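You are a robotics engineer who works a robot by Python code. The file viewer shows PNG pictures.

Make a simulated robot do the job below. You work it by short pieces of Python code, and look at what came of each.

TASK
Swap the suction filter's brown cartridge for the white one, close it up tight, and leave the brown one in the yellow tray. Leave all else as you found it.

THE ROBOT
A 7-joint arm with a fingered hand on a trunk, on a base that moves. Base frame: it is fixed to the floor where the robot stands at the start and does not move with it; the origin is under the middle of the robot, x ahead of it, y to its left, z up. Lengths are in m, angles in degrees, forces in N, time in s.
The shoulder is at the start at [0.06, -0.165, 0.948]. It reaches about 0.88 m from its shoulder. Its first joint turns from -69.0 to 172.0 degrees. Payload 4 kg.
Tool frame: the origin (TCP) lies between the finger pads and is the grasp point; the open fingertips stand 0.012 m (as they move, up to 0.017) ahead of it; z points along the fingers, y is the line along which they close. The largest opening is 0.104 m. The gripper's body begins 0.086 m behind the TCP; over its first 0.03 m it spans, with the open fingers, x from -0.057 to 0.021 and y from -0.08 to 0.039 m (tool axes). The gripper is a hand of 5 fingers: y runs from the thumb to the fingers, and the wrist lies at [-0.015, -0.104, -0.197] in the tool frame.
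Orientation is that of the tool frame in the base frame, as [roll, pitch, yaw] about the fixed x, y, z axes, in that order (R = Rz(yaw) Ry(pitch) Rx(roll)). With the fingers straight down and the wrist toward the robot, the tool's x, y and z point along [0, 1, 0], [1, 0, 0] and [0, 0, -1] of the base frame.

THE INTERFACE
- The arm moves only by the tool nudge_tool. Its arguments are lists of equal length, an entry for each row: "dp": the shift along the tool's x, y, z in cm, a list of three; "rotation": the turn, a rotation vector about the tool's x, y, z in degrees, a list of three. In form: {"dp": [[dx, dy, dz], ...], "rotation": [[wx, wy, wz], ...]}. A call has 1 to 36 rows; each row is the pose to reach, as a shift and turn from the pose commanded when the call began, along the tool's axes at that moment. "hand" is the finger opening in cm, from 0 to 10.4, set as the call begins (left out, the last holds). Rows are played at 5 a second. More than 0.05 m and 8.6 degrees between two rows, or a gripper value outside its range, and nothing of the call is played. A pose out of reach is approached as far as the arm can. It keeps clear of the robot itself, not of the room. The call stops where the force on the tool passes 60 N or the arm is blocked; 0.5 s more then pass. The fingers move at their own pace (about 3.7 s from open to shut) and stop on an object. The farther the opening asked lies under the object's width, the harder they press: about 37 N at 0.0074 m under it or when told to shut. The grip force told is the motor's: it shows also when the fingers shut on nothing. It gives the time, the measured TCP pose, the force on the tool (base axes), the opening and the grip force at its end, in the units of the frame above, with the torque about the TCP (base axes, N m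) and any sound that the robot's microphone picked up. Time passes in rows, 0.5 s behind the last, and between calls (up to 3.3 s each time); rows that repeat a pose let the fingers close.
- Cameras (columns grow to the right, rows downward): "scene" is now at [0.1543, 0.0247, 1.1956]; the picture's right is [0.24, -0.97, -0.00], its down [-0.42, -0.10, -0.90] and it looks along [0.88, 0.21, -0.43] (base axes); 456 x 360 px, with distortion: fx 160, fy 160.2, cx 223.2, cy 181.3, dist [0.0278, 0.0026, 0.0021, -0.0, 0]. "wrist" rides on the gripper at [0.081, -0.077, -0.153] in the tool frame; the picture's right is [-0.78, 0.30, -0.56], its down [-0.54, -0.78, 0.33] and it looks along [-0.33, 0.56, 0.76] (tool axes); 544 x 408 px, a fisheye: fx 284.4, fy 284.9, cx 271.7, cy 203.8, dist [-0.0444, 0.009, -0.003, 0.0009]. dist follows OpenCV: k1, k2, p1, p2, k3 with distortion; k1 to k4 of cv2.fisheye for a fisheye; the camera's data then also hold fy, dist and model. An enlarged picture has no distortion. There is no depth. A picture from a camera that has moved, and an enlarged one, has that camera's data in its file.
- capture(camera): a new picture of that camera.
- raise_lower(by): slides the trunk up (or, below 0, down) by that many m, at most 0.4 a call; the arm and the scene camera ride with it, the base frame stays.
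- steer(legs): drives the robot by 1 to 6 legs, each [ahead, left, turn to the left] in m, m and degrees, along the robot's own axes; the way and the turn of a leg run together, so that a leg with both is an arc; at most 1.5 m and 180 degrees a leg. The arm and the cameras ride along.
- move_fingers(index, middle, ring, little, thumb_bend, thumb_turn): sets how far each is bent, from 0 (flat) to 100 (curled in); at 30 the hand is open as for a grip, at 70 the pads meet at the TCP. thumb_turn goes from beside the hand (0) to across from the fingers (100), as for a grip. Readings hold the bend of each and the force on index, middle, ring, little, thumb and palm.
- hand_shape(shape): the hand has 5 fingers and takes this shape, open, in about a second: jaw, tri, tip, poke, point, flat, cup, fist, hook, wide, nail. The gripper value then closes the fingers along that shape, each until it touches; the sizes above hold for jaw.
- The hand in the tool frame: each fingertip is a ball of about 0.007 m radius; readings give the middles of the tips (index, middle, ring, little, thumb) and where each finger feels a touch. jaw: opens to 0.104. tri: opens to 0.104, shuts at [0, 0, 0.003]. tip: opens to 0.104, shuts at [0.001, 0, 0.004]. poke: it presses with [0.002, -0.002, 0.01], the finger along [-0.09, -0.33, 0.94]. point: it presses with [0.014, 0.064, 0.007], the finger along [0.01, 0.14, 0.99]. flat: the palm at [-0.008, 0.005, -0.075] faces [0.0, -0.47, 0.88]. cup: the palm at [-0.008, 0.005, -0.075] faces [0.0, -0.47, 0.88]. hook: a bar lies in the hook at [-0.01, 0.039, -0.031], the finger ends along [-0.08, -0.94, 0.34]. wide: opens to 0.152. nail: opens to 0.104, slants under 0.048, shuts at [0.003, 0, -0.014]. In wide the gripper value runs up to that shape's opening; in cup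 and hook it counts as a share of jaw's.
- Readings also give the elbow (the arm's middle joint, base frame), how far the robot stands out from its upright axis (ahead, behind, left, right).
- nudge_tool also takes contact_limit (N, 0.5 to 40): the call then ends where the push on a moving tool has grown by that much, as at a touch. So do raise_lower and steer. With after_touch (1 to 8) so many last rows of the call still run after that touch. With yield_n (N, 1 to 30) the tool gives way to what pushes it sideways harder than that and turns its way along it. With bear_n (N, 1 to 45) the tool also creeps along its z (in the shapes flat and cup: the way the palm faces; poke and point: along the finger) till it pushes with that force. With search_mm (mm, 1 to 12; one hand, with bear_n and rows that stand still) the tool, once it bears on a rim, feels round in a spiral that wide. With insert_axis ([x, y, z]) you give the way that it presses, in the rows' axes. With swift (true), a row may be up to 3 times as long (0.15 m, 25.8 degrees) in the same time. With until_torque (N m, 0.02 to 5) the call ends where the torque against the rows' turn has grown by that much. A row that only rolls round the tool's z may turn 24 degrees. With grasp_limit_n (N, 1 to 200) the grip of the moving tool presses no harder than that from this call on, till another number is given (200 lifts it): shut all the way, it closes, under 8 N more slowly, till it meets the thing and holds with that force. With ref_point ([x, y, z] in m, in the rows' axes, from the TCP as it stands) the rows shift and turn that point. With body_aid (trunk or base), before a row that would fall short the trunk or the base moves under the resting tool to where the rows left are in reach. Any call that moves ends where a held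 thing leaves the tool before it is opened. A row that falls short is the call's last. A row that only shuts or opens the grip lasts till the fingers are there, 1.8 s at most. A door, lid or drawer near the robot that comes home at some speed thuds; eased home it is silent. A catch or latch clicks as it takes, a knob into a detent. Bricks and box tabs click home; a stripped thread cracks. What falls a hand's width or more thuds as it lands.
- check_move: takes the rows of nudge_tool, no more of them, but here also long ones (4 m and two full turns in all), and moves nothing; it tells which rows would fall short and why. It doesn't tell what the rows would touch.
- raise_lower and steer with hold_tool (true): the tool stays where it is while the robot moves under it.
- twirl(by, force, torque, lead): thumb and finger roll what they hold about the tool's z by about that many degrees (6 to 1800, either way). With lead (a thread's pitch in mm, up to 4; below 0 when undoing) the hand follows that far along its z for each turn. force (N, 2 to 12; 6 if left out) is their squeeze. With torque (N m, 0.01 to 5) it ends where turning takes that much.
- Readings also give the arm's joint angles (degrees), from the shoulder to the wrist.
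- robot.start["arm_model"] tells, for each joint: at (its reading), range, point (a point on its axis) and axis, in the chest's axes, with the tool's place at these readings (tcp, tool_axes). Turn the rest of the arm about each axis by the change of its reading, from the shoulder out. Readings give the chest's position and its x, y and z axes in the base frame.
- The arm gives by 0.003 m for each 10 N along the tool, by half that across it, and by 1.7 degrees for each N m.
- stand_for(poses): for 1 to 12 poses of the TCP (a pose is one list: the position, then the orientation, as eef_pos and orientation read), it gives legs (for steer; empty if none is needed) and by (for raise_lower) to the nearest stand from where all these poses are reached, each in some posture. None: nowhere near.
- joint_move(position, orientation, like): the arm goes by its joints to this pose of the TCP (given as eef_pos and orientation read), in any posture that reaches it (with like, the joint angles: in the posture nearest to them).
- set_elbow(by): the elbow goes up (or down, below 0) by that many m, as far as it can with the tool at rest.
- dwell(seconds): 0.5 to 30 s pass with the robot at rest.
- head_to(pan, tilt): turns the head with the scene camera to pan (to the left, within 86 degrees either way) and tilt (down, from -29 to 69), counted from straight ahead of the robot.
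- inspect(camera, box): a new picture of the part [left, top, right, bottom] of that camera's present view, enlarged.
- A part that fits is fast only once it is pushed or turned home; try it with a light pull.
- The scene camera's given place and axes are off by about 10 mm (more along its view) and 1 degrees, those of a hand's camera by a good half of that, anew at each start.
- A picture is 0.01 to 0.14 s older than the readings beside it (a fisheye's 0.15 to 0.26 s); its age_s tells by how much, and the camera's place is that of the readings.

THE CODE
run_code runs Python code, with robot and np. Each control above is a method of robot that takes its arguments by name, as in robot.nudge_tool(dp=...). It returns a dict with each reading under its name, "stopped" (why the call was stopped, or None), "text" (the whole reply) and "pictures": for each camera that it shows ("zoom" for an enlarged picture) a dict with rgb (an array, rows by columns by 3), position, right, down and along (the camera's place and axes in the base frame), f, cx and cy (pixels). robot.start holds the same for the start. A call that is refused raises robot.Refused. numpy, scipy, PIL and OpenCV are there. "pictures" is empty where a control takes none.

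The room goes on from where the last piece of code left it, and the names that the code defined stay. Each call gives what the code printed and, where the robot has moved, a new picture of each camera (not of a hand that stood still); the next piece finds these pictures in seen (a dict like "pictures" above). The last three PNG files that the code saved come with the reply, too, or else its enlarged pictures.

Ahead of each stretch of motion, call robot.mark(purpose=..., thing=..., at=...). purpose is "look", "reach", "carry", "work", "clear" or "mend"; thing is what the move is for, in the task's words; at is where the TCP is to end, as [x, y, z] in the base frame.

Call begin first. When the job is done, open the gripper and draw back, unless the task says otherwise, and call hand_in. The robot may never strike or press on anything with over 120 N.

Request:
begin()

```text
The code runs in /workdir/runs/start0.
time: 0.0
eef_pos: [0.2421, 0.1983, 1.0955]
orientation: [-179.9, -0.1, 90.0]
contact_force: [0.0, 0.3, 0.6]
torque: [0.0, 0.0, -0.02]
width: 0.1038
finger_force: 0.0
shape: jaw
bend: [30.0, 30.0, 30.0, 30.0, 30.0, 97.0]
finger forces: [0.1, 0.0, 0.1, 0.0, 0.0, 0.0]
fingertips: [[0.0058, 0.058, 0.0029], [-0.011, 0.0595, 0.0041], [-0.0277, 0.0593, -0.0006], [-0.0432, 0.0567, -0.0193], [0.0, -0.0592, 0.0024]]
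joint angles: [140.7, -8.0, -62.0, 89.9, 104.9, -115.2, 104.7]
elbow: [0.2681, -0.0997, 1.2136]
trunk travel left (down, up): [-0.443, 0.467]
robot x, y, heading: [-0.0023, 0.003, 0.0]
stands out: [0.346, 0.24, 0.24, 0.24]
chest position: [0.0008, 0.0012, 0.9487]
chest axes: [[1.0, 0.0, -0.0014], [0.0, 1.0, 0.0002], [0.0014, -0.0002, 1.0]]
head pan, tilt: [13.6, 25.5]
at 0 s; pictures: scene, wrist
```

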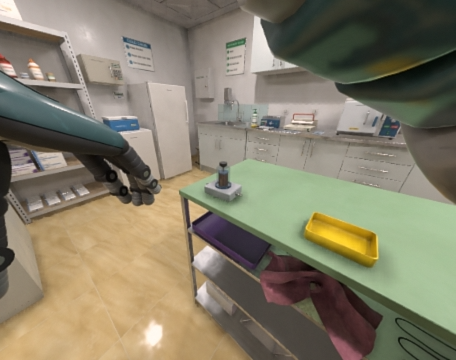

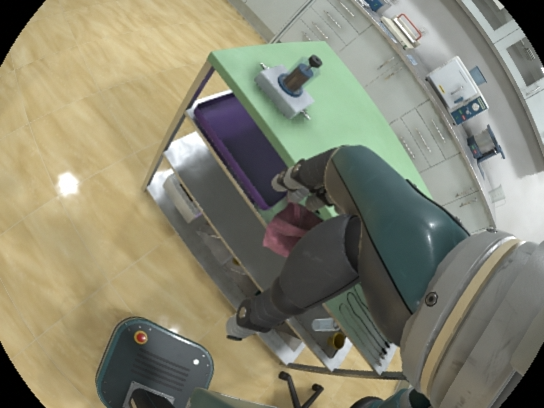

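```python
print(robot.start.keys())
for k,v in robot.start.items():
    if k not in('pictures','text'): print(k,v)
for k,v in robot.start['pictures'].items():
    print(k,{a:b for a,b in v.items() if a!='rgb'})
r=robot.inspect(camera='scene',box=[190,150,260,210])
print(r['text'])
z1=r['pictures']['zoom']; print({a:b for a,b in z1.items() if a!='rgb'}, z1['rgb'].shape)
r=robot.inspect(camera='wrist',box=[240,40,340,130])
z2=r['pictures']['zoom']
r=robot.inspect(camera='scene',box=[170,140,456,360])
```

```text
dict_keys(['stopped', 'text', 'time', 'eef_pos', 'orientation', 'contact_force', 'torque', 'width', 'finger_force', 'shape', 'bend', 'finger forces', 'fingertips', 'joint angles', 'elbow', 'trunk travel left (down, up)', 'robot x, y, heading', 'stands out', 'chest position', 'chest axes', 'head pan, tilt', 'pictures', 'arm_model'])
stopped None
time 0.0
eef_pos [0.2421, 0.1983, 1.0955]
orientation [-179.9, -0.1, 90.0]
contact_force [0.0, 0.3, 0.6]
torque [0.0, 0.0, -0.02]
width 0.1038
finger_force 0.0
shape jaw
bend [30.0, 30.0, 30.0, 30.0, 30.0, 97.0]
finger forces [0.1, 0.0, 0.1, 0.0, 0.0, 0.0]
fingertips [[0.0058, 0.058, 0.0029], [-0.011, 0.0595, 0.0041], [-0.0277, 0.0593, -0.0006], [-0.0432, 0.0567, -0.0193], [0.0, -0.0592, 0.0024]]
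joint angles [140.7, -8.0, -62.0, 89.9, 104.9, -115.2, 104.7]
elbow [0.2681, -0.0997, 1.2136]
trunk travel left (down, up) [-0.443, 0.467]
robot x, y, heading [-0.0023, 0.003, 0.0]
stands out [0.346, 0.24, 0.24, 0.24]
chest position [0.0008, 0.0012, 0.9487]
chest axes [[1.0, 0.0, -0.0014], [0.0, 1.0, 0.0002], [0.0014, -0.0002, 1.0]]
head pan, tilt [13.6, 25.5]
arm_model {'at': [140.66, -8.03, -62.05, 89.94, 104.91, -115.18, 104.68], 'range': [[-66.0, 170.0], [-23.0, 147.0], [-147.0, 147.0], [2.0, 144.0], [-164.0, 164.0], [-115.0, 115.0], [-172.0, 172.0]], 'point': [[0.0587, -0.0948, 0.0], [0.0587, -0.1648, 0.0], [0.1226, -0.1506, 0.0782], [0.2629, -0.0998, 0.2647], [0.2304, -0.0075, 0.3007], [0.1345, 0.1829, 0.3446], [0.1677, 0.183, 0.3007]], 'axis': [[0.0, -1.0, 0.0002], [0.7743, -0.0001, -0.6328], [0.6266, 0.1397, 0.7667], [-0.6425, -0.464, 0.6098], [-0.4403, 0.8749, 0.2018], [0.7713, 0.2536, 0.5837], [0.6032, 0.0012, -0.7976]], 'slides': [False, False, False, False, False, False, False], 'tcp': [0.2393, 0.1982, 0.1476], 'tool_axes': [[-0.0008, 1.0, 0.0008], [1.0, 0.0008, 0.0018], [0.0018, 0.0008, -1.0]]}
scene {'position': array([0.1543, 0.0247, 1.1956]), 'right': array([ 2.353e-01, -9.719e-01, -5.000e-04]), 'down': array([-0.42  , -0.1012, -0.9019]), 'along': array([ 0.8765,  0.2125, -0.432 ]), 'f': 160.0, 'cx': 223.2, 'cy': 181.3, 'fy': 160.2, 'dist': array([ 0.0278,  0.0026,  0.0021, -0.    ,  0.    ]), 'model': 'radial', 'age_s': 0.02}
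wrist {'position': array([0.1655, 0.2809, 1.2487]), 'right': array([ 0.2978, -0.7759,  0.5562]), 'down': array([-0.7768, -0.5356, -0.3312]), 'along': array([ 0.5549, -0.3334, -0.7622]), 'f': 284.4, 'cx': 271.7, 'cy': 203.8, 'fy': 284.9, 'dist': array([-0.0444,  0.009 , -0.003 ,  0.0009]), 'model': 'fisheye', 'age_s': 0.249}
6.00 times; it has an f, cx and cy of its own
{'position': array([0.1543, 0.0247, 1.1956]), 'right': array([ 2.353e-01, -9.719e-01, -5.000e-04]), 'down': array([-0.42  , -0.1012, -0.9019]), 'along': array([ 0.8765,  0.2125, -0.432 ]), 'f': 960.7, 'cx': 217.2, 'cy': 187.8, 'age_s': 0.02} (360, 456, 3)
at 0 s; pictures: 002_zoom.png, 003_zoom.png, 004_zoom.png
```

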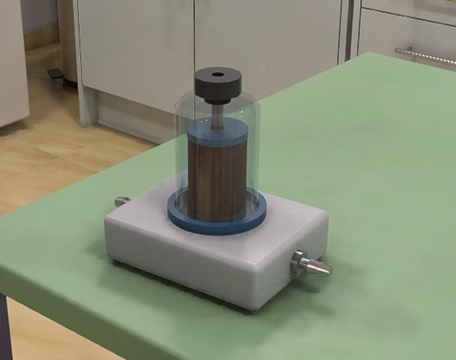

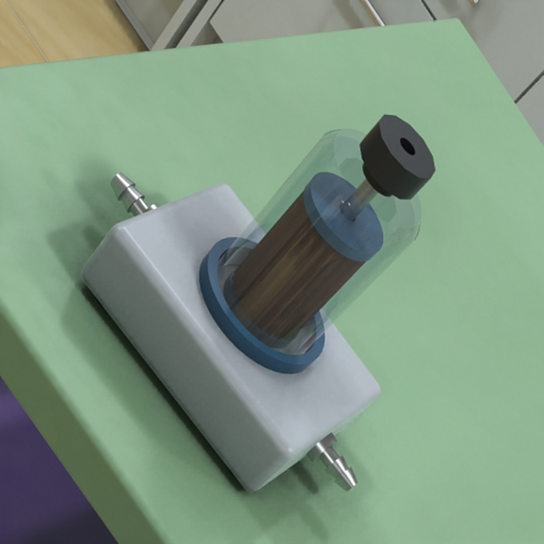

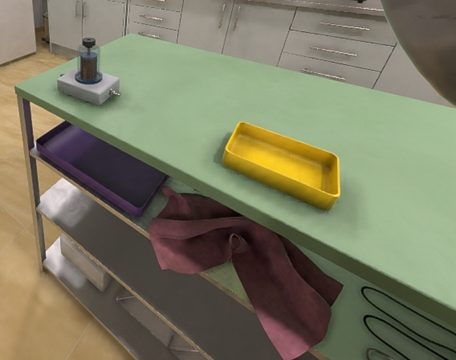

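```python
r=robot.inspect(camera='wrist',box=[280,270,410,390])
r=robot.inspect(camera='wrist',box=[130,80,330,330])
r=robot.inspect(camera='scene',box=[200,80,420,190])
```

```text
at 0 s; pictures: 005_zoom.png, 006_zoom.png, 007_zoom.png
```

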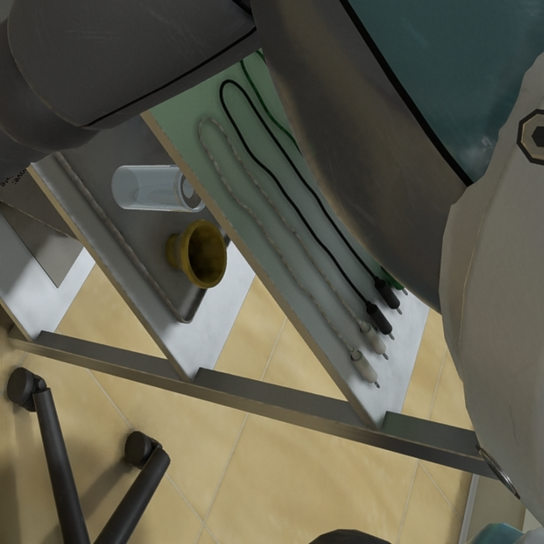

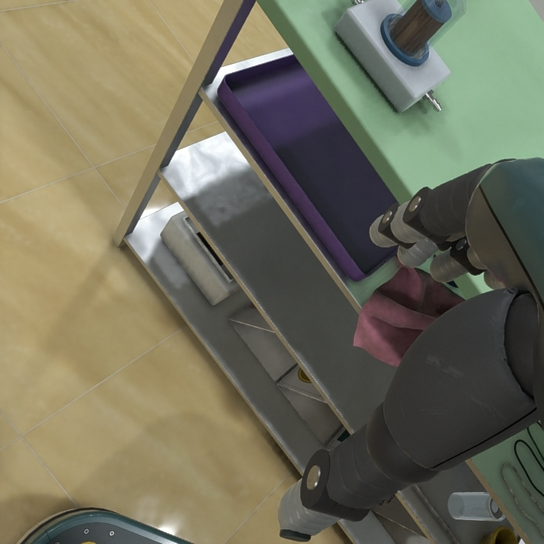

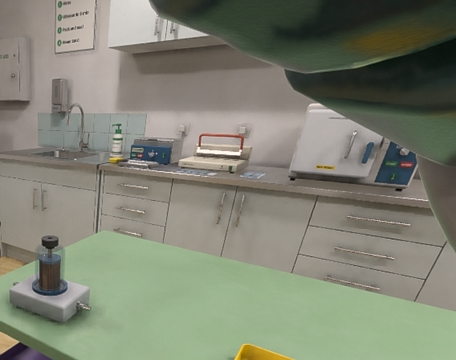

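```python
robot.mark(purpose='look',thing='white cartridge',at=[0.2421,0.1983,1.0955])
r=robot.head_to(pan=-45,tilt=40)
print(r['text'])
```

```text
time: 1.7
eef_pos: [0.2423, 0.1978, 1.0954]
orientation: [-179.9, -0.1, 90.0]
contact_force: [0.6, 0.7, 0.7]
torque: [-0.01, 0.02, -0.02]
width: 0.1038
finger_force: 0.1
shape: jaw
bend: [30.0, 30.0, 30.0, 30.0, 30.0, 97.0]
finger forces: [0.0, 0.0, 0.0, 0.0, 0.0, 0.0]
fingertips: [[0.0058, 0.058, 0.0029], [-0.011, 0.0595, 0.0041], [-0.0277, 0.0593, -0.0006], [-0.0432, 0.0567, -0.0193], [0.0, -0.0592, 0.0024]]
joint angles: [140.6, -8.0, -62.0, 90.0, 104.9, -115.2, 104.7]
elbow: [0.2681, -0.0997, 1.2136]
trunk travel left (down, up): [-0.443, 0.467]
robot x, y, heading: [-0.0023, 0.003, 0.0]
stands out: [0.347, 0.24, 0.24, 0.24]
chest position: [0.0008, 0.0012, 0.9487]
chest axes: [[1.0, 0.0, -0.0014], [0.0, 1.0, 0.0002], [0.0014, -0.0002, 1.0]]
head pan, tilt: [-44.9, 40.1]
at 2 s; pictures: scene, wrist
```

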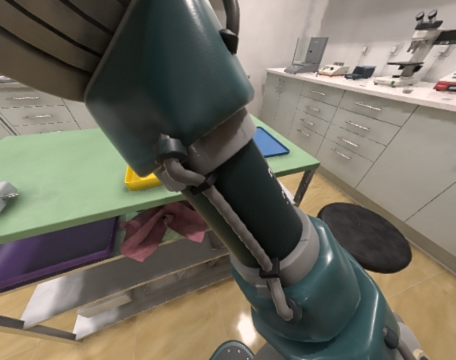

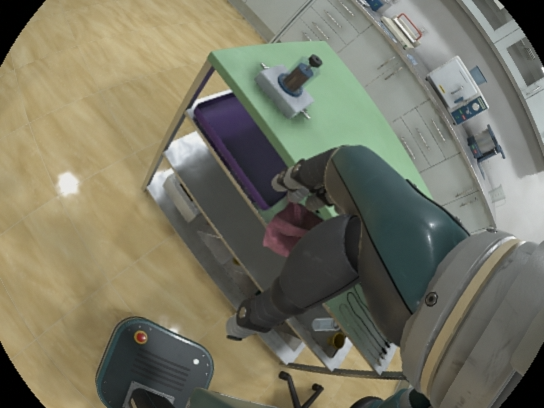

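```python
import cv2
from scipy.spatial.transform import Rotation as Rot
from PIL import Image
np.set_printoptions(precision=4,suppress=True,linewidth=160)
s1=seen['scene']; w1=seen['wrist']
def ray(p,u,v):
    fy=p.get('fy',p['f'])
    K=np.array([[p['f'],0,p['cx']],[0,fy,p['cy']],[0,0,1.]])
    pt=np.array([[[u,v]]],float)
    m=p.get('model')
    if m=='fisheye': x=cv2.fisheye.undistortPoints(pt,K,np.array(p['dist'],float))[0,0]
    elif m=='radial': x=cv2.undistortPoints(pt,K,np.array(p['dist'],float))[0,0]
    else: x=np.array([(u-p['cx'])/p['f'],(v-p['cy'])/fy])
    d=x[0]*np.array(p['right'])+x[1]*np.array(p['down'])+np.array(p['along'])
    return np.array(p['position']),d/np.linalg.norm(d)
def proj(p,P):
    P=np.atleast_2d(np.array(P,float))-np.array(p['position'])
    c=np.stack([P@p['right'],P@p['down'],P@p['along']],1)
    fy=p.get('fy',p['f'])
    K=np.array([[p['f'],0,p['cx']],[0,fy,p['cy']],[0,0,1.]])
    m=p.get('model')
    if m=='fisheye': return cv2.fisheye.projectPoints(c[None],np.zeros(3),np.zeros(3),K,np.array(p['dist'],float))[0][0]
    if m=='radial': return cv2.projectPoints(c,np.zeros(3),np.zeros(3),K,np.array(p['dist'],float))[0][:,0]
    return np.stack([c[:,0]/c[:,2]*p['f']+p['cx'],c[:,1]/c[:,2]*fy+p['cy']],1)
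def tri(*obs):
    A=np.zeros((3,3));b=np.zeros(3);rs=[]
    for p,u,v in obs:
        o,d=ray(p,u,v);M=np.eye(3)-np.outer(d,d);A+=M;b+=M@o;rs.append((o,d))
    X=np.linalg.solve(A,b)
    return X,[round(float(np.linalg.norm(np.cross(X-o,d))),4) for o,d in rs]
def onz(p,u,v,z):
    o,d=ray(p,u,v);return o+d*(z-o[2])/d[2]
print('nut top',tri((z1,218,74),(z2,407,147)))
print('cart top',tri((z1,217,128),(z2,347,213)))
print('barb R',tri((z1,331,270),(z2,352,486)))
print('barb L',tri((z1,116,202),(z2,118,177)))
print('corner near bottom',tri((z1,253,311),(z2,250,492)))
print('corner near top',tri((z1,254,269),(z2,287,450)))
print('corner left top',tri((z1,105,217),(z2,118,226)))
print('corner right top',tri((z1,328,213),(z2,381,391)))
print('table far corner',tri((z1,370,53),(z2,458,19)))
r=robot.inspect(camera='scene',box=[230,100,330,190]); z3=r['pictures']['zoom']
```

```text
nut top (array([0.7908, 0.1794, 0.969 ]), [0.0031, 0.0031])
cart top (array([0.7895, 0.1797, 0.9282]), [0.0027, 0.0027])
barb R (array([0.7566, 0.0868, 0.8398]), [0.0023, 0.0023])
barb L (array([0.8199, 0.2724, 0.8424]), [0.0024, 0.0024])
corner near bottom (array([0.7118, 0.1345, 0.8272]), [0.001, 0.001])
corner near top (array([0.7175, 0.1356, 0.8571]), [0.0015, 0.0015])
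corner left top (array([0.7619, 0.2603, 0.8593]), [0.0023, 0.0023])
corner right top (array([0.8159, 0.0977, 0.8556]), [0.002, 0.002])
table far corner (array([1.4013, 0.119 , 0.7973]), [0.0066, 0.0066])
at 2 s; pictures: 010_zoom.png
```

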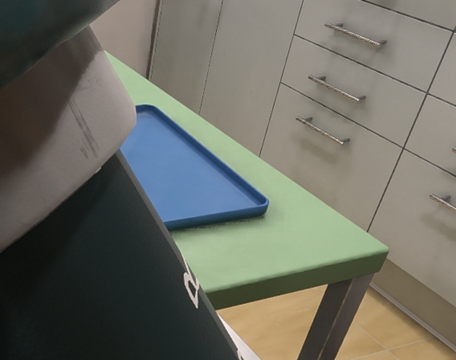

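```python
s0=robot.start['pictures']['scene']; w0=robot.start['pictures']['wrist']
print('near-left corner',tri((s0,180,190),(w0,210,52)))
for zt in (0.82,):
    for n,p,u,v in [('NL',s0,180,190),('FL',s0,248,159),('near edge',s0,455,322),('near edge2',s0,300,251),('NR',z3,389,248),('far edge',z3,105,52),('right edge',z3,207,293),('near edge s1',s1,0,237),('near edge s1',s1,180,193),('blue c',z3,268,207),('blue c2',z3,147,106),('blue',z3,165,226),
        ('yel b',s0,305,236),('yel b2',s0,373,267),('stool',s1,365,237)]:
        print(n,onz(p,u,v,zt))
for n,u,v in [('y1',305,227),('y2',314,211),('y3',378,233),('y4',378,258)]:
    print(n,onz(s0,u,v,0.855))
print('stool',onz(s1,365,237,0.5),onz(s1,318,215,0.5),onz(s1,385,272,0.5))
r=robot.inspect(camera='wrist',box=[70,290,250,408])
```

```text
near-left corner (array([0.7784, 0.3987, 0.8088]), [0.0065, 0.0065])
NL [0.7721 0.3911 0.82  ]
FL [1.3446 0.1179 0.82  ]
near edge [ 0.4309 -0.3533  0.82  ]
near edge2 [ 0.525  -0.1089  0.82  ]
NR [ 0.228  -0.7134  0.82  ]
far edge [ 0.799  -0.9915  0.82  ]
right edge [ 0.3152 -0.5224  0.82  ]
near edge s1 [0.637  0.1424 0.82  ]
near edge s1 [ 0.4683 -0.2262  0.82  ]
blue c [ 0.3507 -0.7032  0.82  ]
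blue c2 [ 0.6089 -0.8449  0.82  ]
blue [ 0.4069 -0.5916  0.82  ]
yel b [ 0.5902 -0.1348  0.82  ]
yel b2 [ 0.5201 -0.2763  0.82  ]
stool [ 0.0337 -0.4555  0.82  ]
y1 [ 0.5898 -0.128   0.855 ]
y2 [ 0.6859 -0.1759  0.855 ]
y3 [ 0.6161 -0.3245  0.855 ]
y4 [ 0.5172 -0.2736  0.855 ]
stool [-0.0452 -0.8097  0.5   ] [ 0.1473 -0.7863  0.5   ] [-0.1287 -0.6899  0.5   ]
at 2 s; pictures: 011_zoom.png
```

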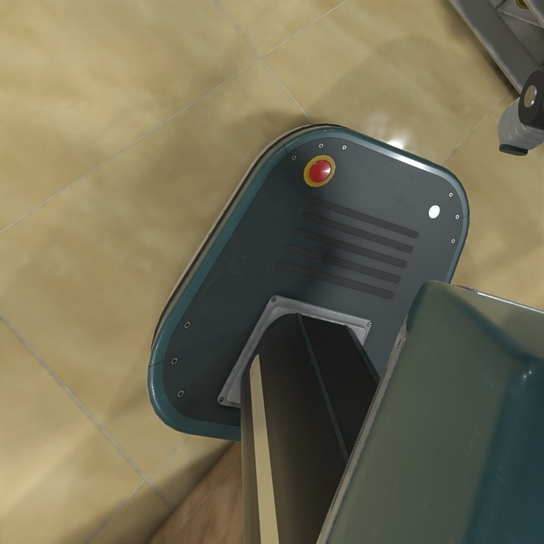

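```python
from scipy.optimize import least_squares
AM=robot.start['arm_model']
q0=np.array(AM['at']);PT=np.array(AM['point']);AX=np.array(AM['axis']);RG=np.array(AM['range'])
TA=np.array(AM['tool_axes']).T
def fk(q):
    R=np.eye(3);t=np.zeros(3);pts=[]
    for i in range(7):
        pts.append(R@PT[i]+t)
        Ri=Rot.from_rotvec(AX[i]/np.linalg.norm(AX[i])*np.radians(q[i]-q0[i])).as_matrix()
        t=t+R@(PT[i]-Ri@PT[i]);R=R@Ri
    return R@np.array(AM['tcp'])+t,R@TA,np.array(pts)
def Rof(o): return Rot.from_euler('xyz',o,degrees=True).as_matrix()
def ik(p,R,qi,w=0.0):
    def f(q):
        a,b,_=fk(q)
        return np.r_[(a-p)*10,Rot.from_matrix(b@R.T).as_rotvec(),w*np.radians(q-qi)]
    s=least_squares(f,np.clip(qi,RG[:,0]+.5,RG[:,1]-.5),bounds=(RG[:,0],RG[:,1]))
    return s.x,np.linalg.norm(s.fun[:6])
print(fk(np.zeros(7)))
print(fk([0,0,0,90,0,0,0]))
rng=np.random.default_rng(0)
for p,yaw in [([0.45,0.0,-0.25],90),([0.45,0.0,-0.25],135),([0.45,0.0,-0.1],135),([0.45,0.15,-0.25],150)]:
    print(p,yaw)
    sol=[]
    for k in range(14):
        q,e=ik(np.array(p),Rof([180,0,yaw]),rng.uniform(RG[:,0],RG[:,1]))
        if e<1e-3: sol.append((np.min(np.minimum(q-RG[:,0],RG[:,1]-q)),q))
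    for m,q in sorted(sol,key=lambda a:-a[0])[:7]: print('  ',round(m),q.round(),fk(q)[2][3])
print(robot.stand_for(poses=[[0.79,0.18,0.96,180,0,110],[0.79,0.18,1.08,180,0,110],[0.6,-0.225,0.88,180,0,70],[0.53,-0.65,0.88,180,0,30]]))
```

```text
(array([ 0.0248, -0.15  , -0.8804]), array([[ 0.0001,  0.7995, -0.6006],
       [ 1.    , -0.0002, -0.0001],
       [-0.0002, -0.6006, -0.7995]]), array([[ 0.0587, -0.0948,  0.    ],
       [ 0.0587, -0.1648,  0.    ],
       [ 0.0588, -0.1649, -0.102 ],
       [ 0.0792, -0.1649, -0.3399],
       [ 0.0594, -0.165 , -0.4423],
       [ 0.0597, -0.165 , -0.6599],
       [ 0.0598, -0.165 , -0.715 ]]))
(array([ 0.6197, -0.1499, -0.3944]), array([[ 0.    ,  0.6006,  0.7995],
       [ 1.    ,  0.0001, -0.0001],
       [-0.0002,  0.7995, -0.6006]]), array([[ 0.0587, -0.0948,  0.    ],
       [ 0.0587, -0.1648,  0.    ],
       [ 0.0588, -0.1649, -0.102 ],
       [ 0.0792, -0.1649, -0.3399],
       [ 0.1816, -0.165 , -0.3598],
       [ 0.3993, -0.1649, -0.3595],
       [ 0.4543, -0.1649, -0.3594]]))
[0.45, 0.0, -0.25] 90
   16 [  76.   33.  -86.  128. -139.   95.  -90.] [ 0.345  -0.3351 -0.0709]
   16 [ 110.   26. -121.  128. -128.   72.  -68.] [ 0.3568 -0.2989  0.0957]
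   15 [ 120.   19. -132.  128.   55.  -62.  120.] [ 0.3476 -0.2617  0.152 ]
   14 [  66.   32.  -76.  128. -144.  101.  -97.] [ 0.3335 -0.329  -0.1163]
   13 [  63.   31.  -73.  128.   35. -102.   81.] [ 0.3289 -0.3255 -0.131 ]
   7 [  51.   27.  -61.  128. -153.  108. -109.] [ 0.3073 -0.3038 -0.1868]
   1 [  37.   18.  -47.  128.   14. -114.   54.] [ 0.2695 -0.2545 -0.252 ]
[0.45, 0.0, -0.25] 135
   19 [ 57.  42. -63. 125.  54. -74.  30.] [ 0.2872 -0.3779 -0.1355]
   19 [ 35.  26. -36. 125.  44. -93.  13.] [ 0.251  -0.3021 -0.2452]
   19 [ 33.  23. -33. 125.  42. -95.  10.] [ 0.2459 -0.2885 -0.2562]
   19 [  65.   44.  -73.  125. -124.   68. -146.] [ 0.2953 -0.388  -0.1009]
   11 [ 120.   32. -136.  125.   53.  -29.   70.] [ 0.3205 -0.3348  0.1363]
   3 [  21.   -4.  -13.  125. -159.  112.  163.] [ 0.2002 -0.1358 -0.3084]
   2 [-64. 144.  50. 125.  55. -33.  64.] [ 0.3206 -0.3515  0.112 ]
[0.45, 0.0, -0.1] 135
   21 [ 94.  44. -75. 123.  80. -72.  36.] [ 0.3152 -0.3878  0.0219]
   21 [ 91.  44. -72. 123.  79. -75.  36.] [ 0.3182 -0.3851  0.0092]
   21 [ 88.  43. -69. 123.  79. -77.  35.] [ 0.3204 -0.3827 -0.    ]
   21 [ 84.  41. -64. 123.  77. -81.  35.] [ 0.3248 -0.3763 -0.0204]
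   21 [ 117.   45. -102.  123.  -92.   55. -142.] [ 0.2884 -0.3892  0.1135]
   21 [  80.   40.  -59.  123. -105.   84. -146.] [ 0.3284 -0.3692 -0.0382]
   0 [ -36.  147.   46.  123.  -77.   30. -145.] [ 0.2426 -0.3397  0.2271]
[0.45, 0.15, -0.25] 150
   33 [ 104.   16. -114.  109.   68.  -37.   47.] [ 0.3825 -0.242   0.0718]
   30 [  88.   20.  -97.  109. -116.   52. -142.] [ 0.384  -0.2648 -0.0119]
   19 [ 37.   0. -41. 109.  34. -96.  -0.] [ 0.278  -0.1532 -0.2603]
   9 [  55.   14.  -61.  109. -130.   80. -163.] [ 0.3382 -0.232  -0.1825]
   0 [ 132.   -8. -147.  109.  -18.   -6.  162.] [ 0.3185 -0.104   0.2116]
   0 [  32.   -6.  -35.  109. -153.  101.  172.] [ 0.2525 -0.1155 -0.2756]
   0 [  32.   -6.  -35.  109. -153.  101.  172.] [ 0.2525 -0.1155 -0.2756]
{'stopped': None, 'text': 'legs: [[0.225, 0.075, 0.0]]\nby: 0.1', 'legs': [[0.225, 0.075, 0.0]], 'by': 0.1, 'pictures': {}}
at 2 s; pictures: scene, wrist
```

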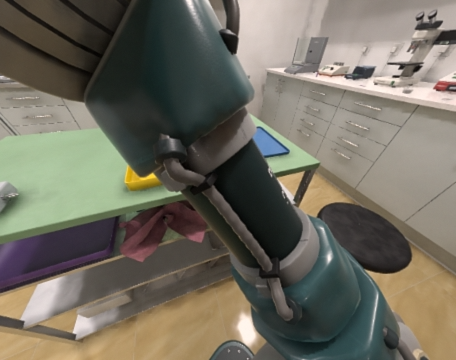

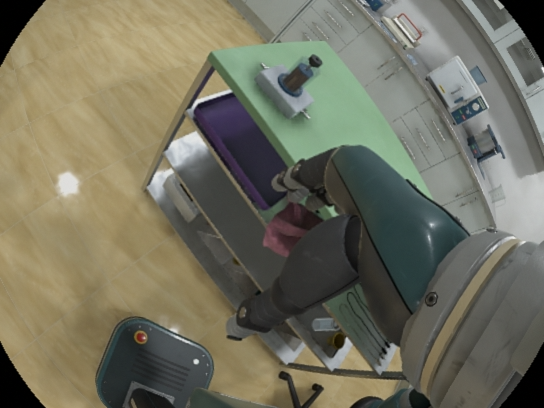

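```python
def margin(q): return np.min(np.minimum(q-RG[:,0],RG[:,1]-q))
MID=RG.mean(1);HALF=(RG[:,1]-RG[:,0])/2
def best(p,R,qi=np.array([70,35,-70,105,65,-60,30.])):
    def f(q):
        a,b,_=fk(q)
        return np.r_[(a-p)*100,10*Rot.from_matrix(b@R.T).as_rotvec(),0.3*((q-MID)/HALF)**2]
    s=least_squares(f,qi,bounds=(RG[:,0],RG[:,1]))
    return s.x,np.linalg.norm(s.fun[:6])
for xy in [(0.45,0.2),(0.45,0.1)]:
  for z in (-0.15,-0.25,-0.38):
    for h in (45,75,105,135):
        q,e=best(np.array([*xy,z]),Rof([180,0,90+h]))
        print(xy,z,h,round(e,2),round(margin(q)),q.round(),fk(q)[2][3].round(2))
for xy in [(0.45,-0.25),(0.56,-0.65),(0.56,-0.75)]:
    for h in (-30,0,30,60):
        q,e=best(np.array([*xy,-0.33]),Rof([180,0,90+h]))
        print(xy,h,round(e,2),round(margin(q)),q.round(),fk(q)[2][3].round(2))
```

```text
(0.45, 0.2) -0.15 45 0.0 33 [ 94.  10. -86. 105.  66. -70.  55.] [ 0.4  -0.2   0.03]
(0.45, 0.2) -0.15 75 0.0 35 [ 87.  12. -79.  98.  82. -64.  12.] [ 0.4  -0.22 -0.01]
(0.45, 0.2) -0.15 105 0.0 31 [ 84.   8. -75.  86. 101. -71. -30.] [ 0.4  -0.19 -0.03]
(0.45, 0.2) -0.15 135 0.01 23 [ 86.   0. -75.  70. 114. -87. -64.] [ 0.4  -0.15 -0.02]
(0.45, 0.2) -0.25 45 0.0 33 [ 78.  10. -87. 105.  50. -70.  53.] [ 0.39 -0.2  -0.07]
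(0.45, 0.2) -0.25 75 0.0 35 [ 74.  12. -81.  98.  69. -61.  10.] [ 0.38 -0.22 -0.09]
(0.45, 0.2) -0.25 105 0.0 32 [ 73.   9. -77.  86.  92. -67. -34.] [ 0.38 -0.2  -0.09]
(0.45, 0.2) -0.25 135 0.01 23 [ 75.   0. -78.  69. 106. -82. -69.] [ 0.39 -0.15 -0.08]
(0.45, 0.2) -0.38 45 0.0 32 [ 52.   9. -81.  97.  30. -67.  41.] [ 0.33 -0.2  -0.2 ]
(0.45, 0.2) -0.38 75 0.0 34 [ 55.  11. -78.  90.  56. -57.  -0.] [ 0.34 -0.21 -0.19]
(0.45, 0.2) -0.38 105 0.0 30 [ 58.   7. -77.  77.  82. -63. -44.] [ 0.35 -0.18 -0.18]
(0.45, 0.2) -0.38 135 0.01 21 [ 62.  -2. -78.  60.  96. -78. -80.] [ 0.36 -0.13 -0.16]
(0.45, 0.1) -0.15 45 0.0 27 [ 92.  27. -83. 117.  68. -70.  49.] [ 0.37 -0.3   0.01]
(0.45, 0.1) -0.15 75 0.0 35 [ 84.  28. -75. 109.  86. -66.   6.] [ 0.37 -0.31 -0.02]
(0.45, 0.1) -0.15 105 0.0 41 [ 82.  24. -72.  97. 105. -74. -33.] [ 0.38 -0.28 -0.04]
(0.45, 0.1) -0.15 135 0.01 27 [ 85.  16. -75.  84. 118. -88. -65.] [ 0.39 -0.24 -0.02]
(0.45, 0.1) -0.25 45 0.0 27 [ 74.  27. -83. 117.  51. -69.  47.] [ 0.36 -0.3  -0.08]
(0.45, 0.1) -0.25 75 0.0 35 [ 70.  28. -76. 109.  73. -62.   3.] [ 0.35 -0.31 -0.1 ]
(0.45, 0.1) -0.25 105 0.0 45 [ 71.  24. -74.  97.  95. -70. -38.] [ 0.36 -0.29 -0.1 ]
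(0.45, 0.1) -0.25 135 0.01 31 [ 75.  16. -77.  83. 109. -84. -71.] [ 0.38 -0.24 -0.08]
(0.45, 0.1) -0.38 45 0.0 35 [ 48.  25. -75. 109.  32. -65.  35.] [ 0.3  -0.29 -0.21]
(0.45, 0.1) -0.38 75 0.0 43 [ 50.  26. -73. 101.  60. -57.  -8.] [ 0.3  -0.3  -0.19]
(0.45, 0.1) -0.38 105 0.0 45 [ 55.  22. -73.  89.  85. -65. -49.] [ 0.33 -0.27 -0.18]
(0.45, 0.1) -0.38 135 0.01 36 [ 61.  14. -78.  75.  98. -79. -81.] [ 0.35 -0.23 -0.16]
(0.45, -0.25) -30 0.01 16 [ 38.  66. -59. 128.  28. -87.  89.] [ 0.16 -0.47 -0.11]
(0.45, -0.25) 0 0.01 17 [ 27.  74. -48. 127.  36. -60.  58.] [ 0.12 -0.49 -0.09]
(0.45, -0.25) 30 0.0 25 [ 25.  78. -44. 119.  64. -44.  12.] [ 0.11 -0.49 -0.07]
(0.45, -0.25) 60 0.0 36 [ 25.  72. -37. 108.  94. -54. -39.] [ 0.12 -0.48 -0.1 ]
(0.56, -0.65) -30 0.0 48 [ 40.  63. -29.  50.  61. -51.   7.] [ 0.18 -0.46 -0.11]
(0.56, -0.65) 0 0.02 24 [ 51.  53.  -6.  26.  63. -63. -50.] [ 0.23 -0.44 -0.11]
(0.56, -0.65) 30 1.79 5 [ 66.  50.  11.   7.  45. -70. -90.] [ 0.26 -0.43 -0.07]
(0.56, -0.65) 60 3.9 5 [  68.   50.   -4.    7.   55.  -76. -114.] [ 0.27 -0.43 -0.06]
(0.56, -0.75) -30 1.52 5 [ 64.  51.   9.   7.  29. -40. -30.] [ 0.26 -0.43 -0.08]
(0.56, -0.75) 0 3.25 5 [ 63.  52.  16.   7.  41. -46. -68.] [ 0.25 -0.44 -0.08]
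(0.56, -0.75) 30 5.38 5 [ 63.  53.  12.   7.  49. -54. -96.] [ 0.25 -0.44 -0.07]
(0.56, -0.75) 60 7.38 5 [  65.   54.   -1.    7.   55.  -61. -120.] [ 0.25 -0.44 -0.07]
at 2 s; pictures: none, as the robot has not moved
```

```python
from scipy.spatial.transform import Slerp
ST=dict(robot.start); CMD=[np.array([0.2423,0.1978,1.0954]),Rof([-179.9,-0.1,90.0])]
def Rh(h): return Rof([180,0,90+h])
def upd(r):
    ST.update({k:v for k,v in r.items() if k!='pictures'});return r
def show(r,extra=()):
    ks=['stopped','time','eef_pos','orientation','contact_force','torque','width','finger_force','finger forces','joint angles',*extra]
    print(' | '.join(f'{k}: {r.get(k)}' for k in ks))
    std=set(robot.start.keys())
    for k in r:
        if k not in std: print('   ',k,':',r[k])
def sync():
    CMD[0]=np.array(ST['eef_pos']);CMD[1]=Rof(ST['orientation'])
def rows_for(poses):
    p0,R0=CMD
    return [list((R0.T@(p-p0))*100) for p,R in poses],[list(np.degrees(Rot.from_matrix(R0.T@R).as_rotvec())) for p,R in poses]
def path(wps,step=0.035,astep=7,smooth=0):
    # waypoints (p,R) -> evenly timed rows, corners rounded if smooth>0, eased ends
    W=[(CMD[0],CMD[1])]+[(np.array(p,float),R) for p,R in wps]
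    t=[0]
    for (a,A),(b,B) in zip(W[:-1],W[1:]):
        t.append(t[-1]+max(np.linalg.norm(b-a)/step,np.degrees(Rot.from_matrix(A.T@B).magnitude())/astep,1e-3))
    t=np.array(t);P=np.array([w[0] for w in W]);sl=Slerp(t,Rot.from_matrix([w[1] for w in W]))
    n=max(1,int(np.ceil(t[-1]*1.2))); out=[]
    for i in range(1,n+1):
        u=i/n; s=(u-0.2*np.sin(2*np.pi*u)/(2*np.pi))*t[-1]; s=min(s,t[-1])
        w=min(smooth,s,t[-1]-s); ss=np.linspace(s-w,s+w,9)
        p=np.array([np.interp(ss,t,P[:,k]).mean() for k in range(3)])
        out.append((p,sl(s).as_matrix()))
    return out
def play(poses,quiet=False,**kw):
    dp,ro=rows_for(poses)
    r=upd(robot.nudge_tool(dp=dp,rotation=ro,**kw))
    if r['stopped'] or 'bear_n' in kw or 'yield_n' in kw: sync()
    else: CMD[0],CMD[1]=np.array(poses[-1][0]),poses[-1][1]
    if not quiet: show(r)
    return r
def chk(poses):
    dp,ro=rows_for(poses);r=robot.check_move(dp=dp,rotation=ro);print(len(poses),'rows:',r['text']);return r
robot.mark(purpose='reach',thing="suction filter's nut",at=[0.42,0.14,1.12])
r=upd(robot.raise_lower(by=0.27));show(r,['chest position']);sync()
P=path([([0.42,0.14,1.12],Rh(90))])
c=chk(P);print(c)
```

```text
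stopped: None | time: 5.4 | eef_pos: [0.2422, 0.1973, 1.3651] | orientation: [-179.9, -0.1, 90.0] | contact_force: [-0.3, -0.5, 0.1] | torque: [-0.02, 0.01, 0.02] | width: 0.1038 | finger_force: 0.1 | finger forces: [0.0, 0.0, 0.0, 0.1, 0.0, 0.1] | joint angles: [140.6, -8.0, -62.0, 90.0, 105.0, -115.2, 104.8] | chest position: [0.0017, -0.0001, 1.2171]
16 rows: every row is in reach
fingertips at the last pose, as now bent (base frame): [[0.413, 0.199, 1.118], [0.43, 0.2, 1.117], [0.447, 0.2, 1.121], [0.462, 0.198, 1.14], [0.42, 0.082, 1.119]]
{'stopped': None, 'text': 'every row is in reach\nfingertips at the last pose, as now bent (base frame): [[0.413, 0.199, 1.118], [0.43, 0.2, 1.117], [0.447, 0.2, 1.121], [0.462, 0.198, 1.14], [0.42, 0.082, 1.119]]', 'every row is in reach': '', 'fingertips at the last pose, as now bent (base frame)': [[0.413, 0.199, 1.118], [0.43, 0.2, 1.117], [0.447, 0.2, 1.121], [0.462, 0.198, 1.14], [0.42, 0.082, 1.119]], 'pictures': {}}
at 5 s; pictures: scene, wrist
```

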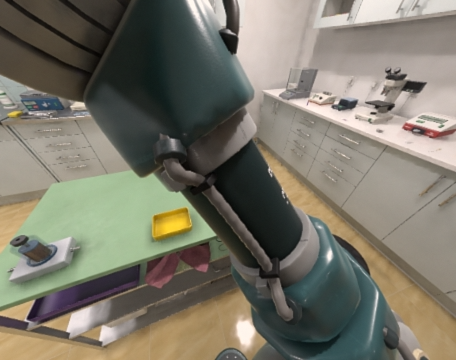

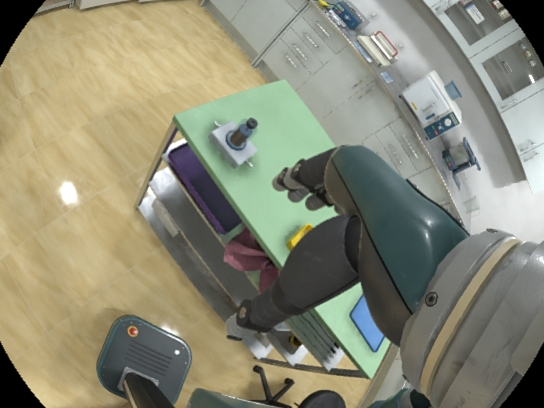

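```python
s2=seen['scene'];w2=seen['wrist']
zz=robot.inspect(camera='wrist',box=[330,275,410,365])
r=play(P);print(r['elbow'],r['chest position'])
```

```text
stopped: None | time: 9.8 | eef_pos: [0.4199, 0.1418, 1.1226] | orientation: [-179.7, 0.0, 180.0] | contact_force: [-0.5, 0.2, -0.7] | torque: [-0.08, 0.01, -0.01] | width: 0.1038 | finger_force: 0.0 | finger forces: [0.1, 0.1, 0.0, 0.0, 0.0, 0.0] | joint angles: [93.1, 20.9, -76.0, 104.5, 100.0, -67.4, -5.6]
    joints allow a turn about the tool's z of : [190.0, -150.0]
[0.3868, -0.2668, 1.2417] [0.0038, -0.0026, 1.219]
at 10 s; pictures: scene, wrist, 017_zoom.png
```

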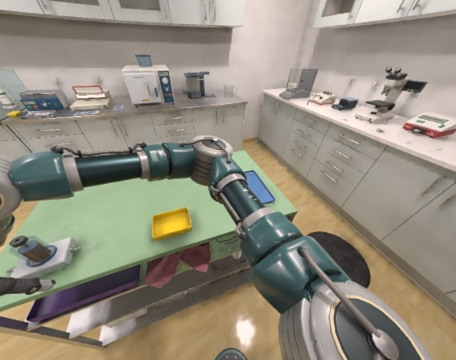

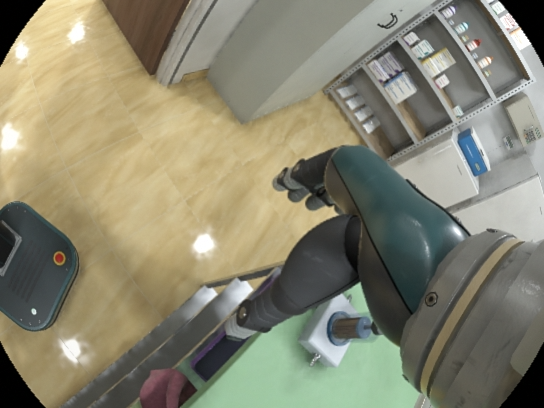

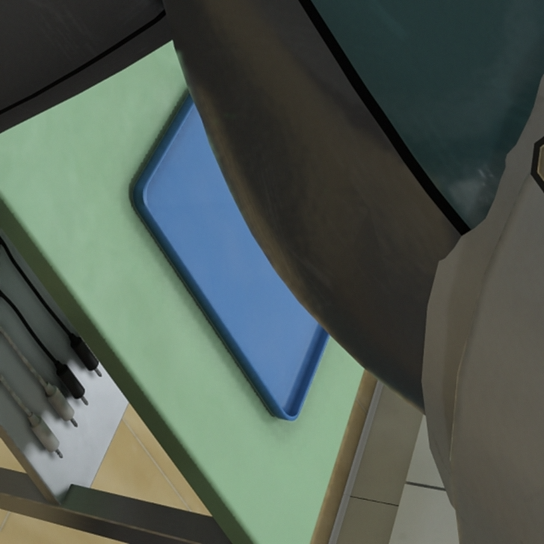

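```python
s3=seen['scene'];w3=seen['wrist']
N=np.array([0.897,-0.442,0]);L=np.array([0.442,0.897,0])
def ortho(p,z=0.82):
    nn,ll=np.meshgrid(np.linspace(1.25,0.45,240),np.linspace(0.8,-0.65,435),indexing='ij')
    X=nn[...,None]*N+ll[...,None]*L+np.array([0,0,z])
    uv=proj(p,X.reshape(-1,3)).reshape(240,435,2).astype(np.float32)
    return cv2.remap(np.array(p['rgb']),uv[...,0],uv[...,1],cv2.INTER_CUBIC)
im=np.vstack([np.hstack([ortho(s0),ortho(s1)]),np.hstack([ortho(s2),ortho(s3)]),np.hstack([ortho(w2),ortho(w0)])])
Image.fromarray(im).save('ortho.png')
a=robot.inspect(camera='scene',box=[170,120,300,230])['pictures']['zoom'];Image.fromarray(a['rgb']).save('a.png')
a=robot.inspect(camera='scene',box=[100,45,260,125])['pictures']['zoom'];Image.fromarray(a['rgb']).save('b.png')
```

```text
at 10 s; pictures: ortho.png, a.png, b.png
```

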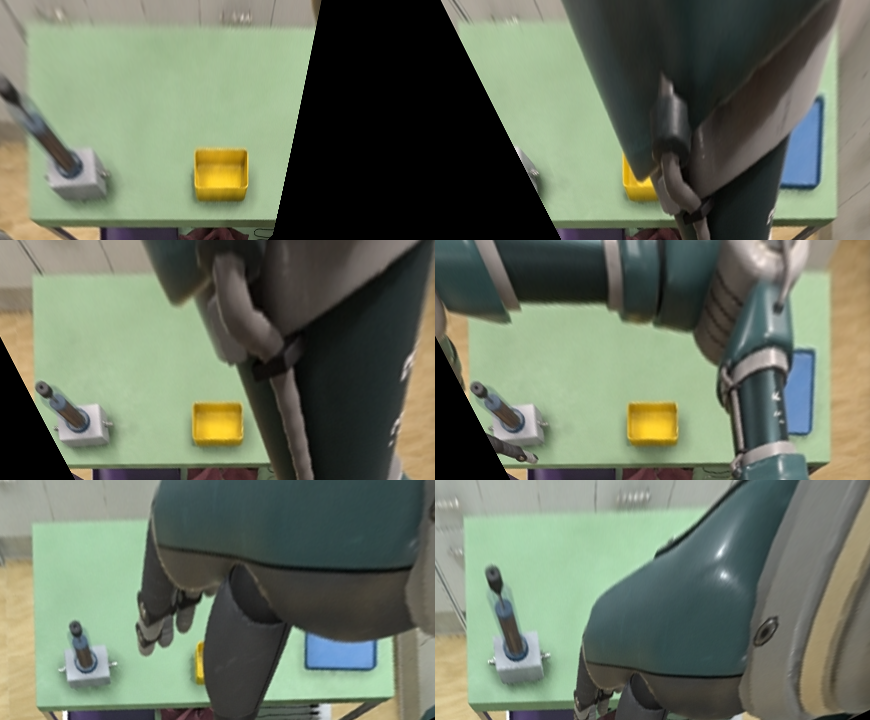

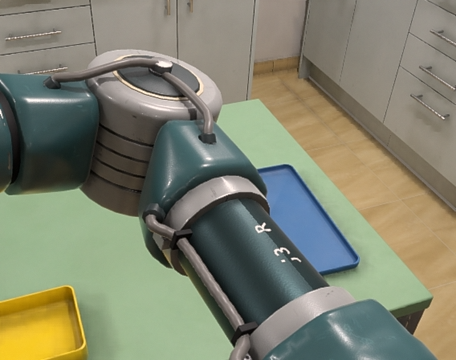

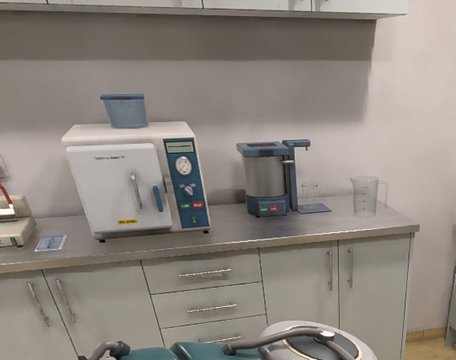

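```python
robot.mark(purpose='reach',thing="suction filter's nut",at=[0.765,0.15,1.12])
r=upd(robot.steer(legs=[[0.2745,0.2763,-26.2]]));show(r,['robot x, y, heading','chest position']);sync()
```

```text
stopped: None | time: 12.6 | eef_pos: [0.7532, 0.1422, 1.1199] | orientation: [-180.0, 0.1, 154.5] | contact_force: [-0.2, 0.0, 0.7] | torque: [0.01, -0.01, 0.03] | width: 0.1038 | finger_force: 0.1 | finger forces: [0.0, 0.0, 0.0, 0.0, 0.0, 0.0] | joint angles: [93.0, 21.0, -75.9, 104.6, 99.9, -67.2, -5.7] | robot x, y, heading: [0.3111, 0.1997, -25.8] | chest position: [0.3151, 0.1945, 1.2191]
at 13 s; pictures: scene, wrist
```

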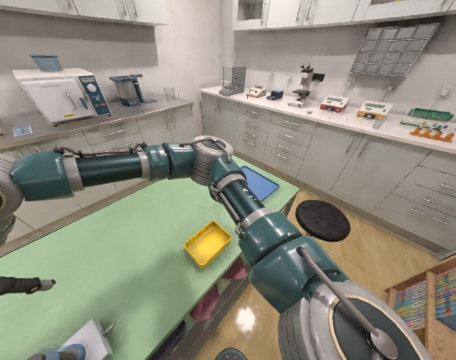

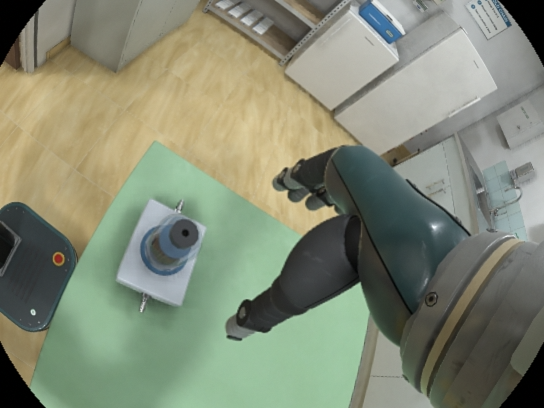

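```python
robot.mark(purpose='look',thing="suction filter",at=ST['eef_pos'])
r=upd(robot.head_to(pan=-5,tilt=48))
Z={}
def zoom(cam,P,half,name=None,save=True):
    p=robot.capture(camera=cam)['pictures'][cam]
    u,v=proj(p,P)[0]; H,W=p['rgb'].shape[:2]
    u=np.clip(u,half,W-half);v=np.clip(v,half,H-half)
    z=robot.inspect(camera=cam,box=[int(u-half),int(v-half),int(u+half),int(v+half)])['pictures']['zoom']
    z=dict(z);z['tcp']=np.array(ST['eef_pos']);z['ori']=list(ST['orientation']);z['cam']=cam;z['full']=p
    if name:
        Z[name]=z
        if save: Image.fromarray(z['rgb']).resize((z['rgb'].shape[1]*2,z['rgb'].shape[0]*2),Image.BICUBIC).save(name+'.png')
    return z
a=zoom('scene',[0.79,0.18,0.9],32,'sA');b=zoom('wrist',[0.785,0.18,0.91],62,'wA')
for z in (a,b): print({k:v for k,v in z.items() if k not in('rgb','full')},z['rgb'].shape)
```

```text
{'position': array([0.4366, 0.1272, 1.427 ]), 'right': array([-0.5088, -0.8609, -0.0011]), 'down': array([-0.6416,  0.38  , -0.6664]), 'along': array([ 0.5741, -0.3383, -0.7456]), 'f': 906.9, 'cx': 582.9, 'cy': -42.6, 'age_s': 0.026, 'tcp': array([0.7531, 0.142 , 1.1202]), 'ori': [-180.0, 0.2, 154.5], 'cam': 'scene'} (360, 456, 3)
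{'position': array([0.645 , 0.1085, 1.2731]), 'right': array([ 0.8266, -0.0657,  0.5589]), 'down': array([ 0.1484, -0.9325, -0.3292]), 'along': array([ 0.5428,  0.3551, -0.7611]), 'f': 1059.7, 'cx': 564.9, 'cy': 39.0, 'age_s': 0.255, 'tcp': array([0.7531, 0.142 , 1.1202]), 'ori': [-180.0, 0.2, 154.5], 'cam': 'wrist'} (544, 544, 3)
at 14 s; pictures: scene, wrist, sA.png, wA.png
```

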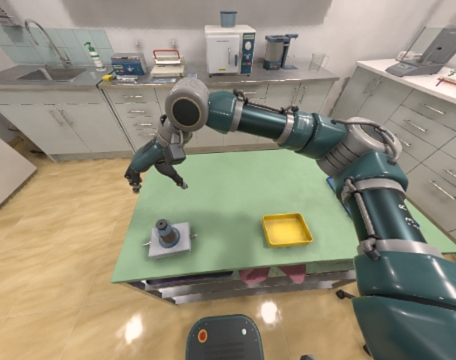

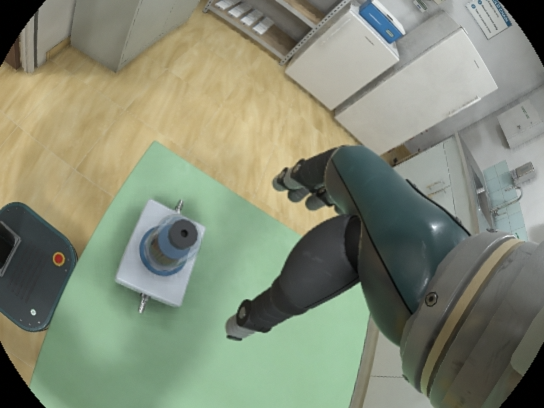

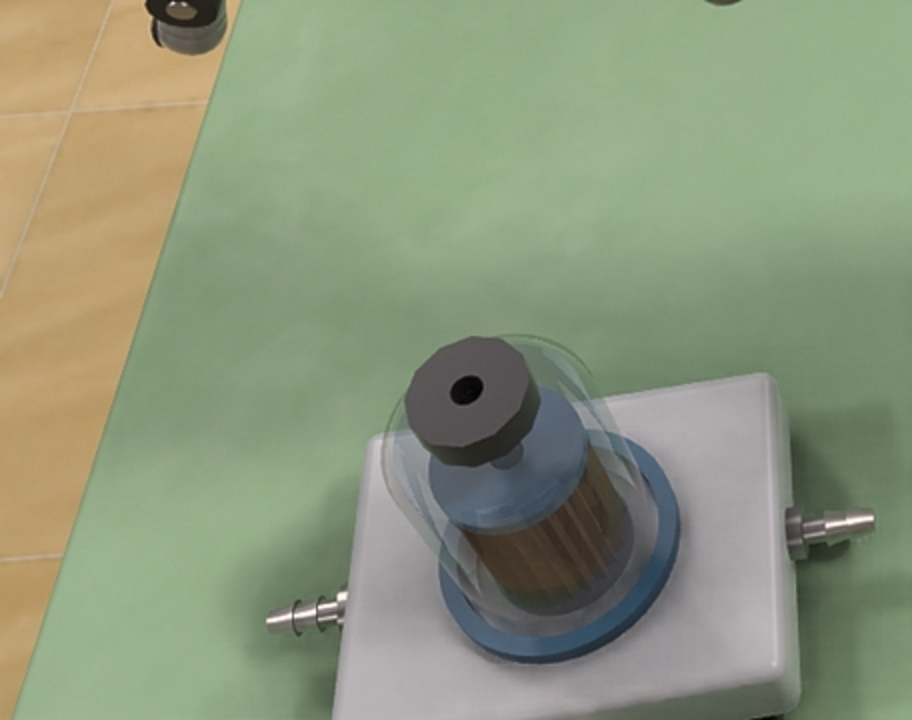

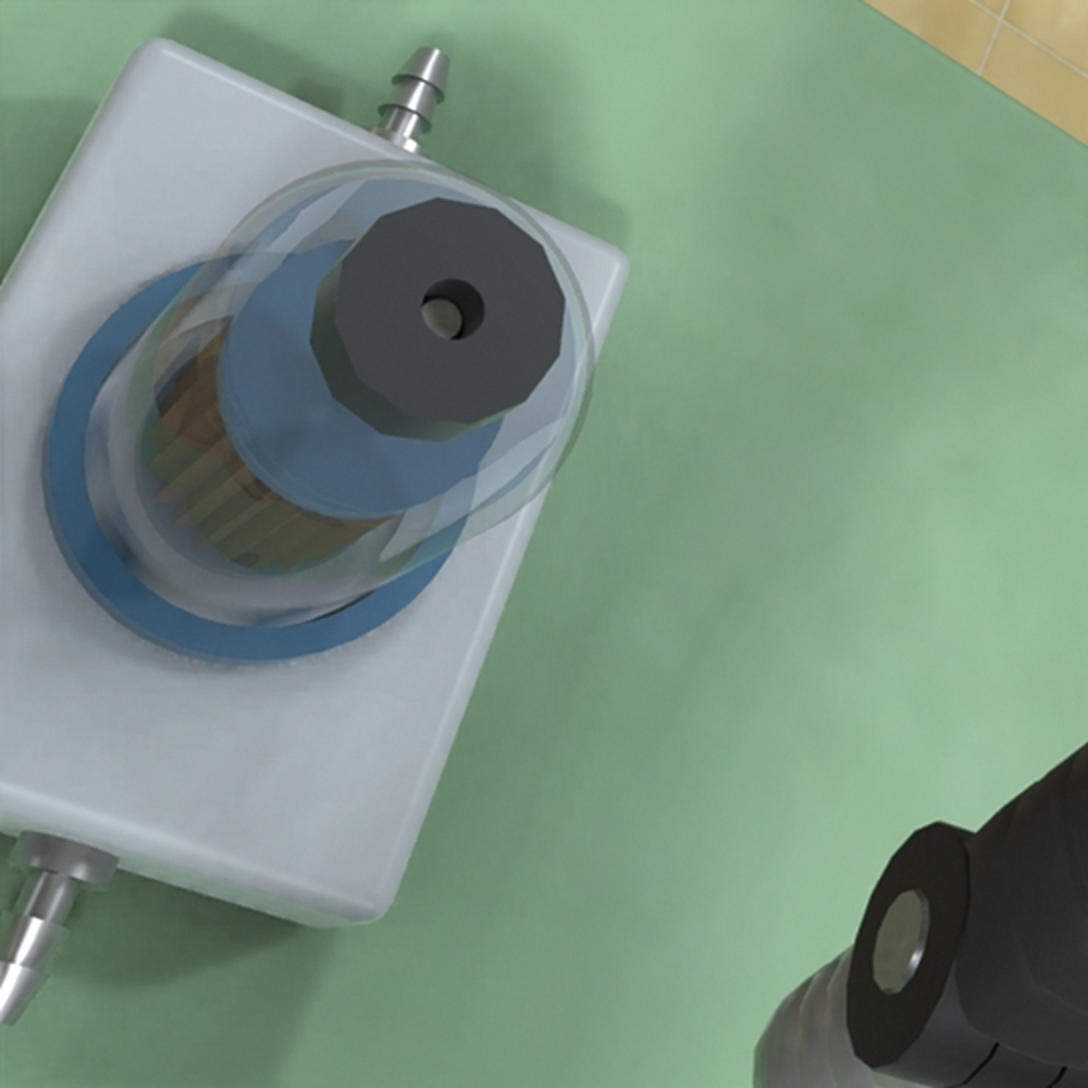

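```python
def o2(n,u,v): return (Z[n],(u+0.5)/2-0.5,(v+0.5)/2-0.5)
print('nut',tri(o2('sA',466,390),o2('wA',453,309)))
print('barbL',tri(o2('sA',269,622),o2('wA',431,49)))
print('barbR',tri(o2('sA',871,519),o2('wA',2,1020)))
print('cornerFR',tri(o2('sA',770,377),o2('wA',380,915)))
print('cornerFL',tri(o2('sA',371,438),o2('wA',626,256)))
a=robot.inspect(camera='scene',box=[300,155,376,215])['pictures']['zoom']
```

```text
nut (array([0.7239, 0.1783, 0.9972]), [0.0085, 0.0085])
barbL (array([0.7491, 0.2594, 0.8914]), [0.0076, 0.0076])
barbR (array([0.7031, 0.0922, 0.8486]), [0.0079, 0.0079])
cornerFR (array([0.7572, 0.1034, 0.8694]), [0.0091, 0.0091])
cornerFL (array([0.7814, 0.2165, 0.9089]), [0.0084, 0.0084])
at 14 s; pictures: 030_zoom.png
```

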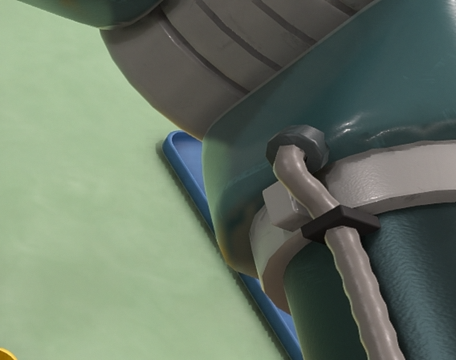

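```python
print(onz(*o2('wA',453,309),0.965),onz(*o2('sA',466,390),0.965))
def tips_world(st=None):
    st=st or ST
    return np.array(st['eef_pos'])+np.array(st['fingertips'])@Rof(st['orientation']).T
def sphere_outline(p,C,rad):
    d=C-p['position'];D=np.linalg.norm(d);d/=D
    a=np.cross(d,[0.3,0.2,1]);a/=np.linalg.norm(a);b=np.cross(d,a);t=np.linspace(0,2*np.pi,60)
    return C+rad*(np.outer(np.cos(t),a)+np.outer(np.sin(t),b))
def draw(p,curves,name,k=2,pts=()):
    im=cv2.resize(np.array(p['rgb']),None,fx=k,fy=k,interpolation=cv2.INTER_CUBIC)
    cols=[(255,0,0),(255,255,0),(0,255,255),(255,0,255),(0,255,0)]
    for i,c in enumerate(curves):
        uv=(proj(p,c)+0.5)*k-0.5
        cv2.polylines(im,[np.round(uv*16).astype(np.int32)],False,cols[i%5],1,cv2.LINE_AA,4)
    for c in pts:
        uv=((proj(p,c)+0.5)*k-0.5)[0]; cv2.drawMarker(im,tuple(int(round(x)) for x in uv),(255,0,0),cv2.MARKER_CROSS,12,1)
    if name: Image.fromarray(im).save(name+'.png')
    return im
T=tips_world();print(ST['fingertips'])
a=zoom('wrist',T[0],40,'wAi',False);draw(a,[sphere_outline(a,t,0.007) for t in T],'a',pts=T)
a=zoom('wrist',T[4],40,'wAt',False);draw(a,[sphere_outline(a,t,0.007) for t in T],'b',pts=T)
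a=zoom('scene',ST['eef_pos'],36,'sAh',False);draw(a,[sphere_outline(a,t,0.007) for t in T],'c',pts=T)
TA_=T.copy()
import os;print(sorted(os.listdir('.')))
```

```text
[0.7381 0.1953 0.965 ] [0.7394 0.1742 0.965 ]
[[0.0058, 0.058, 0.0029], [-0.011, 0.0595, 0.0041], [-0.0277, 0.0593, -0.0006], [-0.0432, 0.0567, -0.0193], [0.0, -0.0592, 0.0024]]
['.link', '.mark', '.new', '.shown', 'a.png', 'b.png', 'c.png', 'now.json', 'ortho.png', 'pics', 'printed.txt', 'sA.png', 'wA.png']
at 14 s; pictures: a.png, b.png, c.png
```

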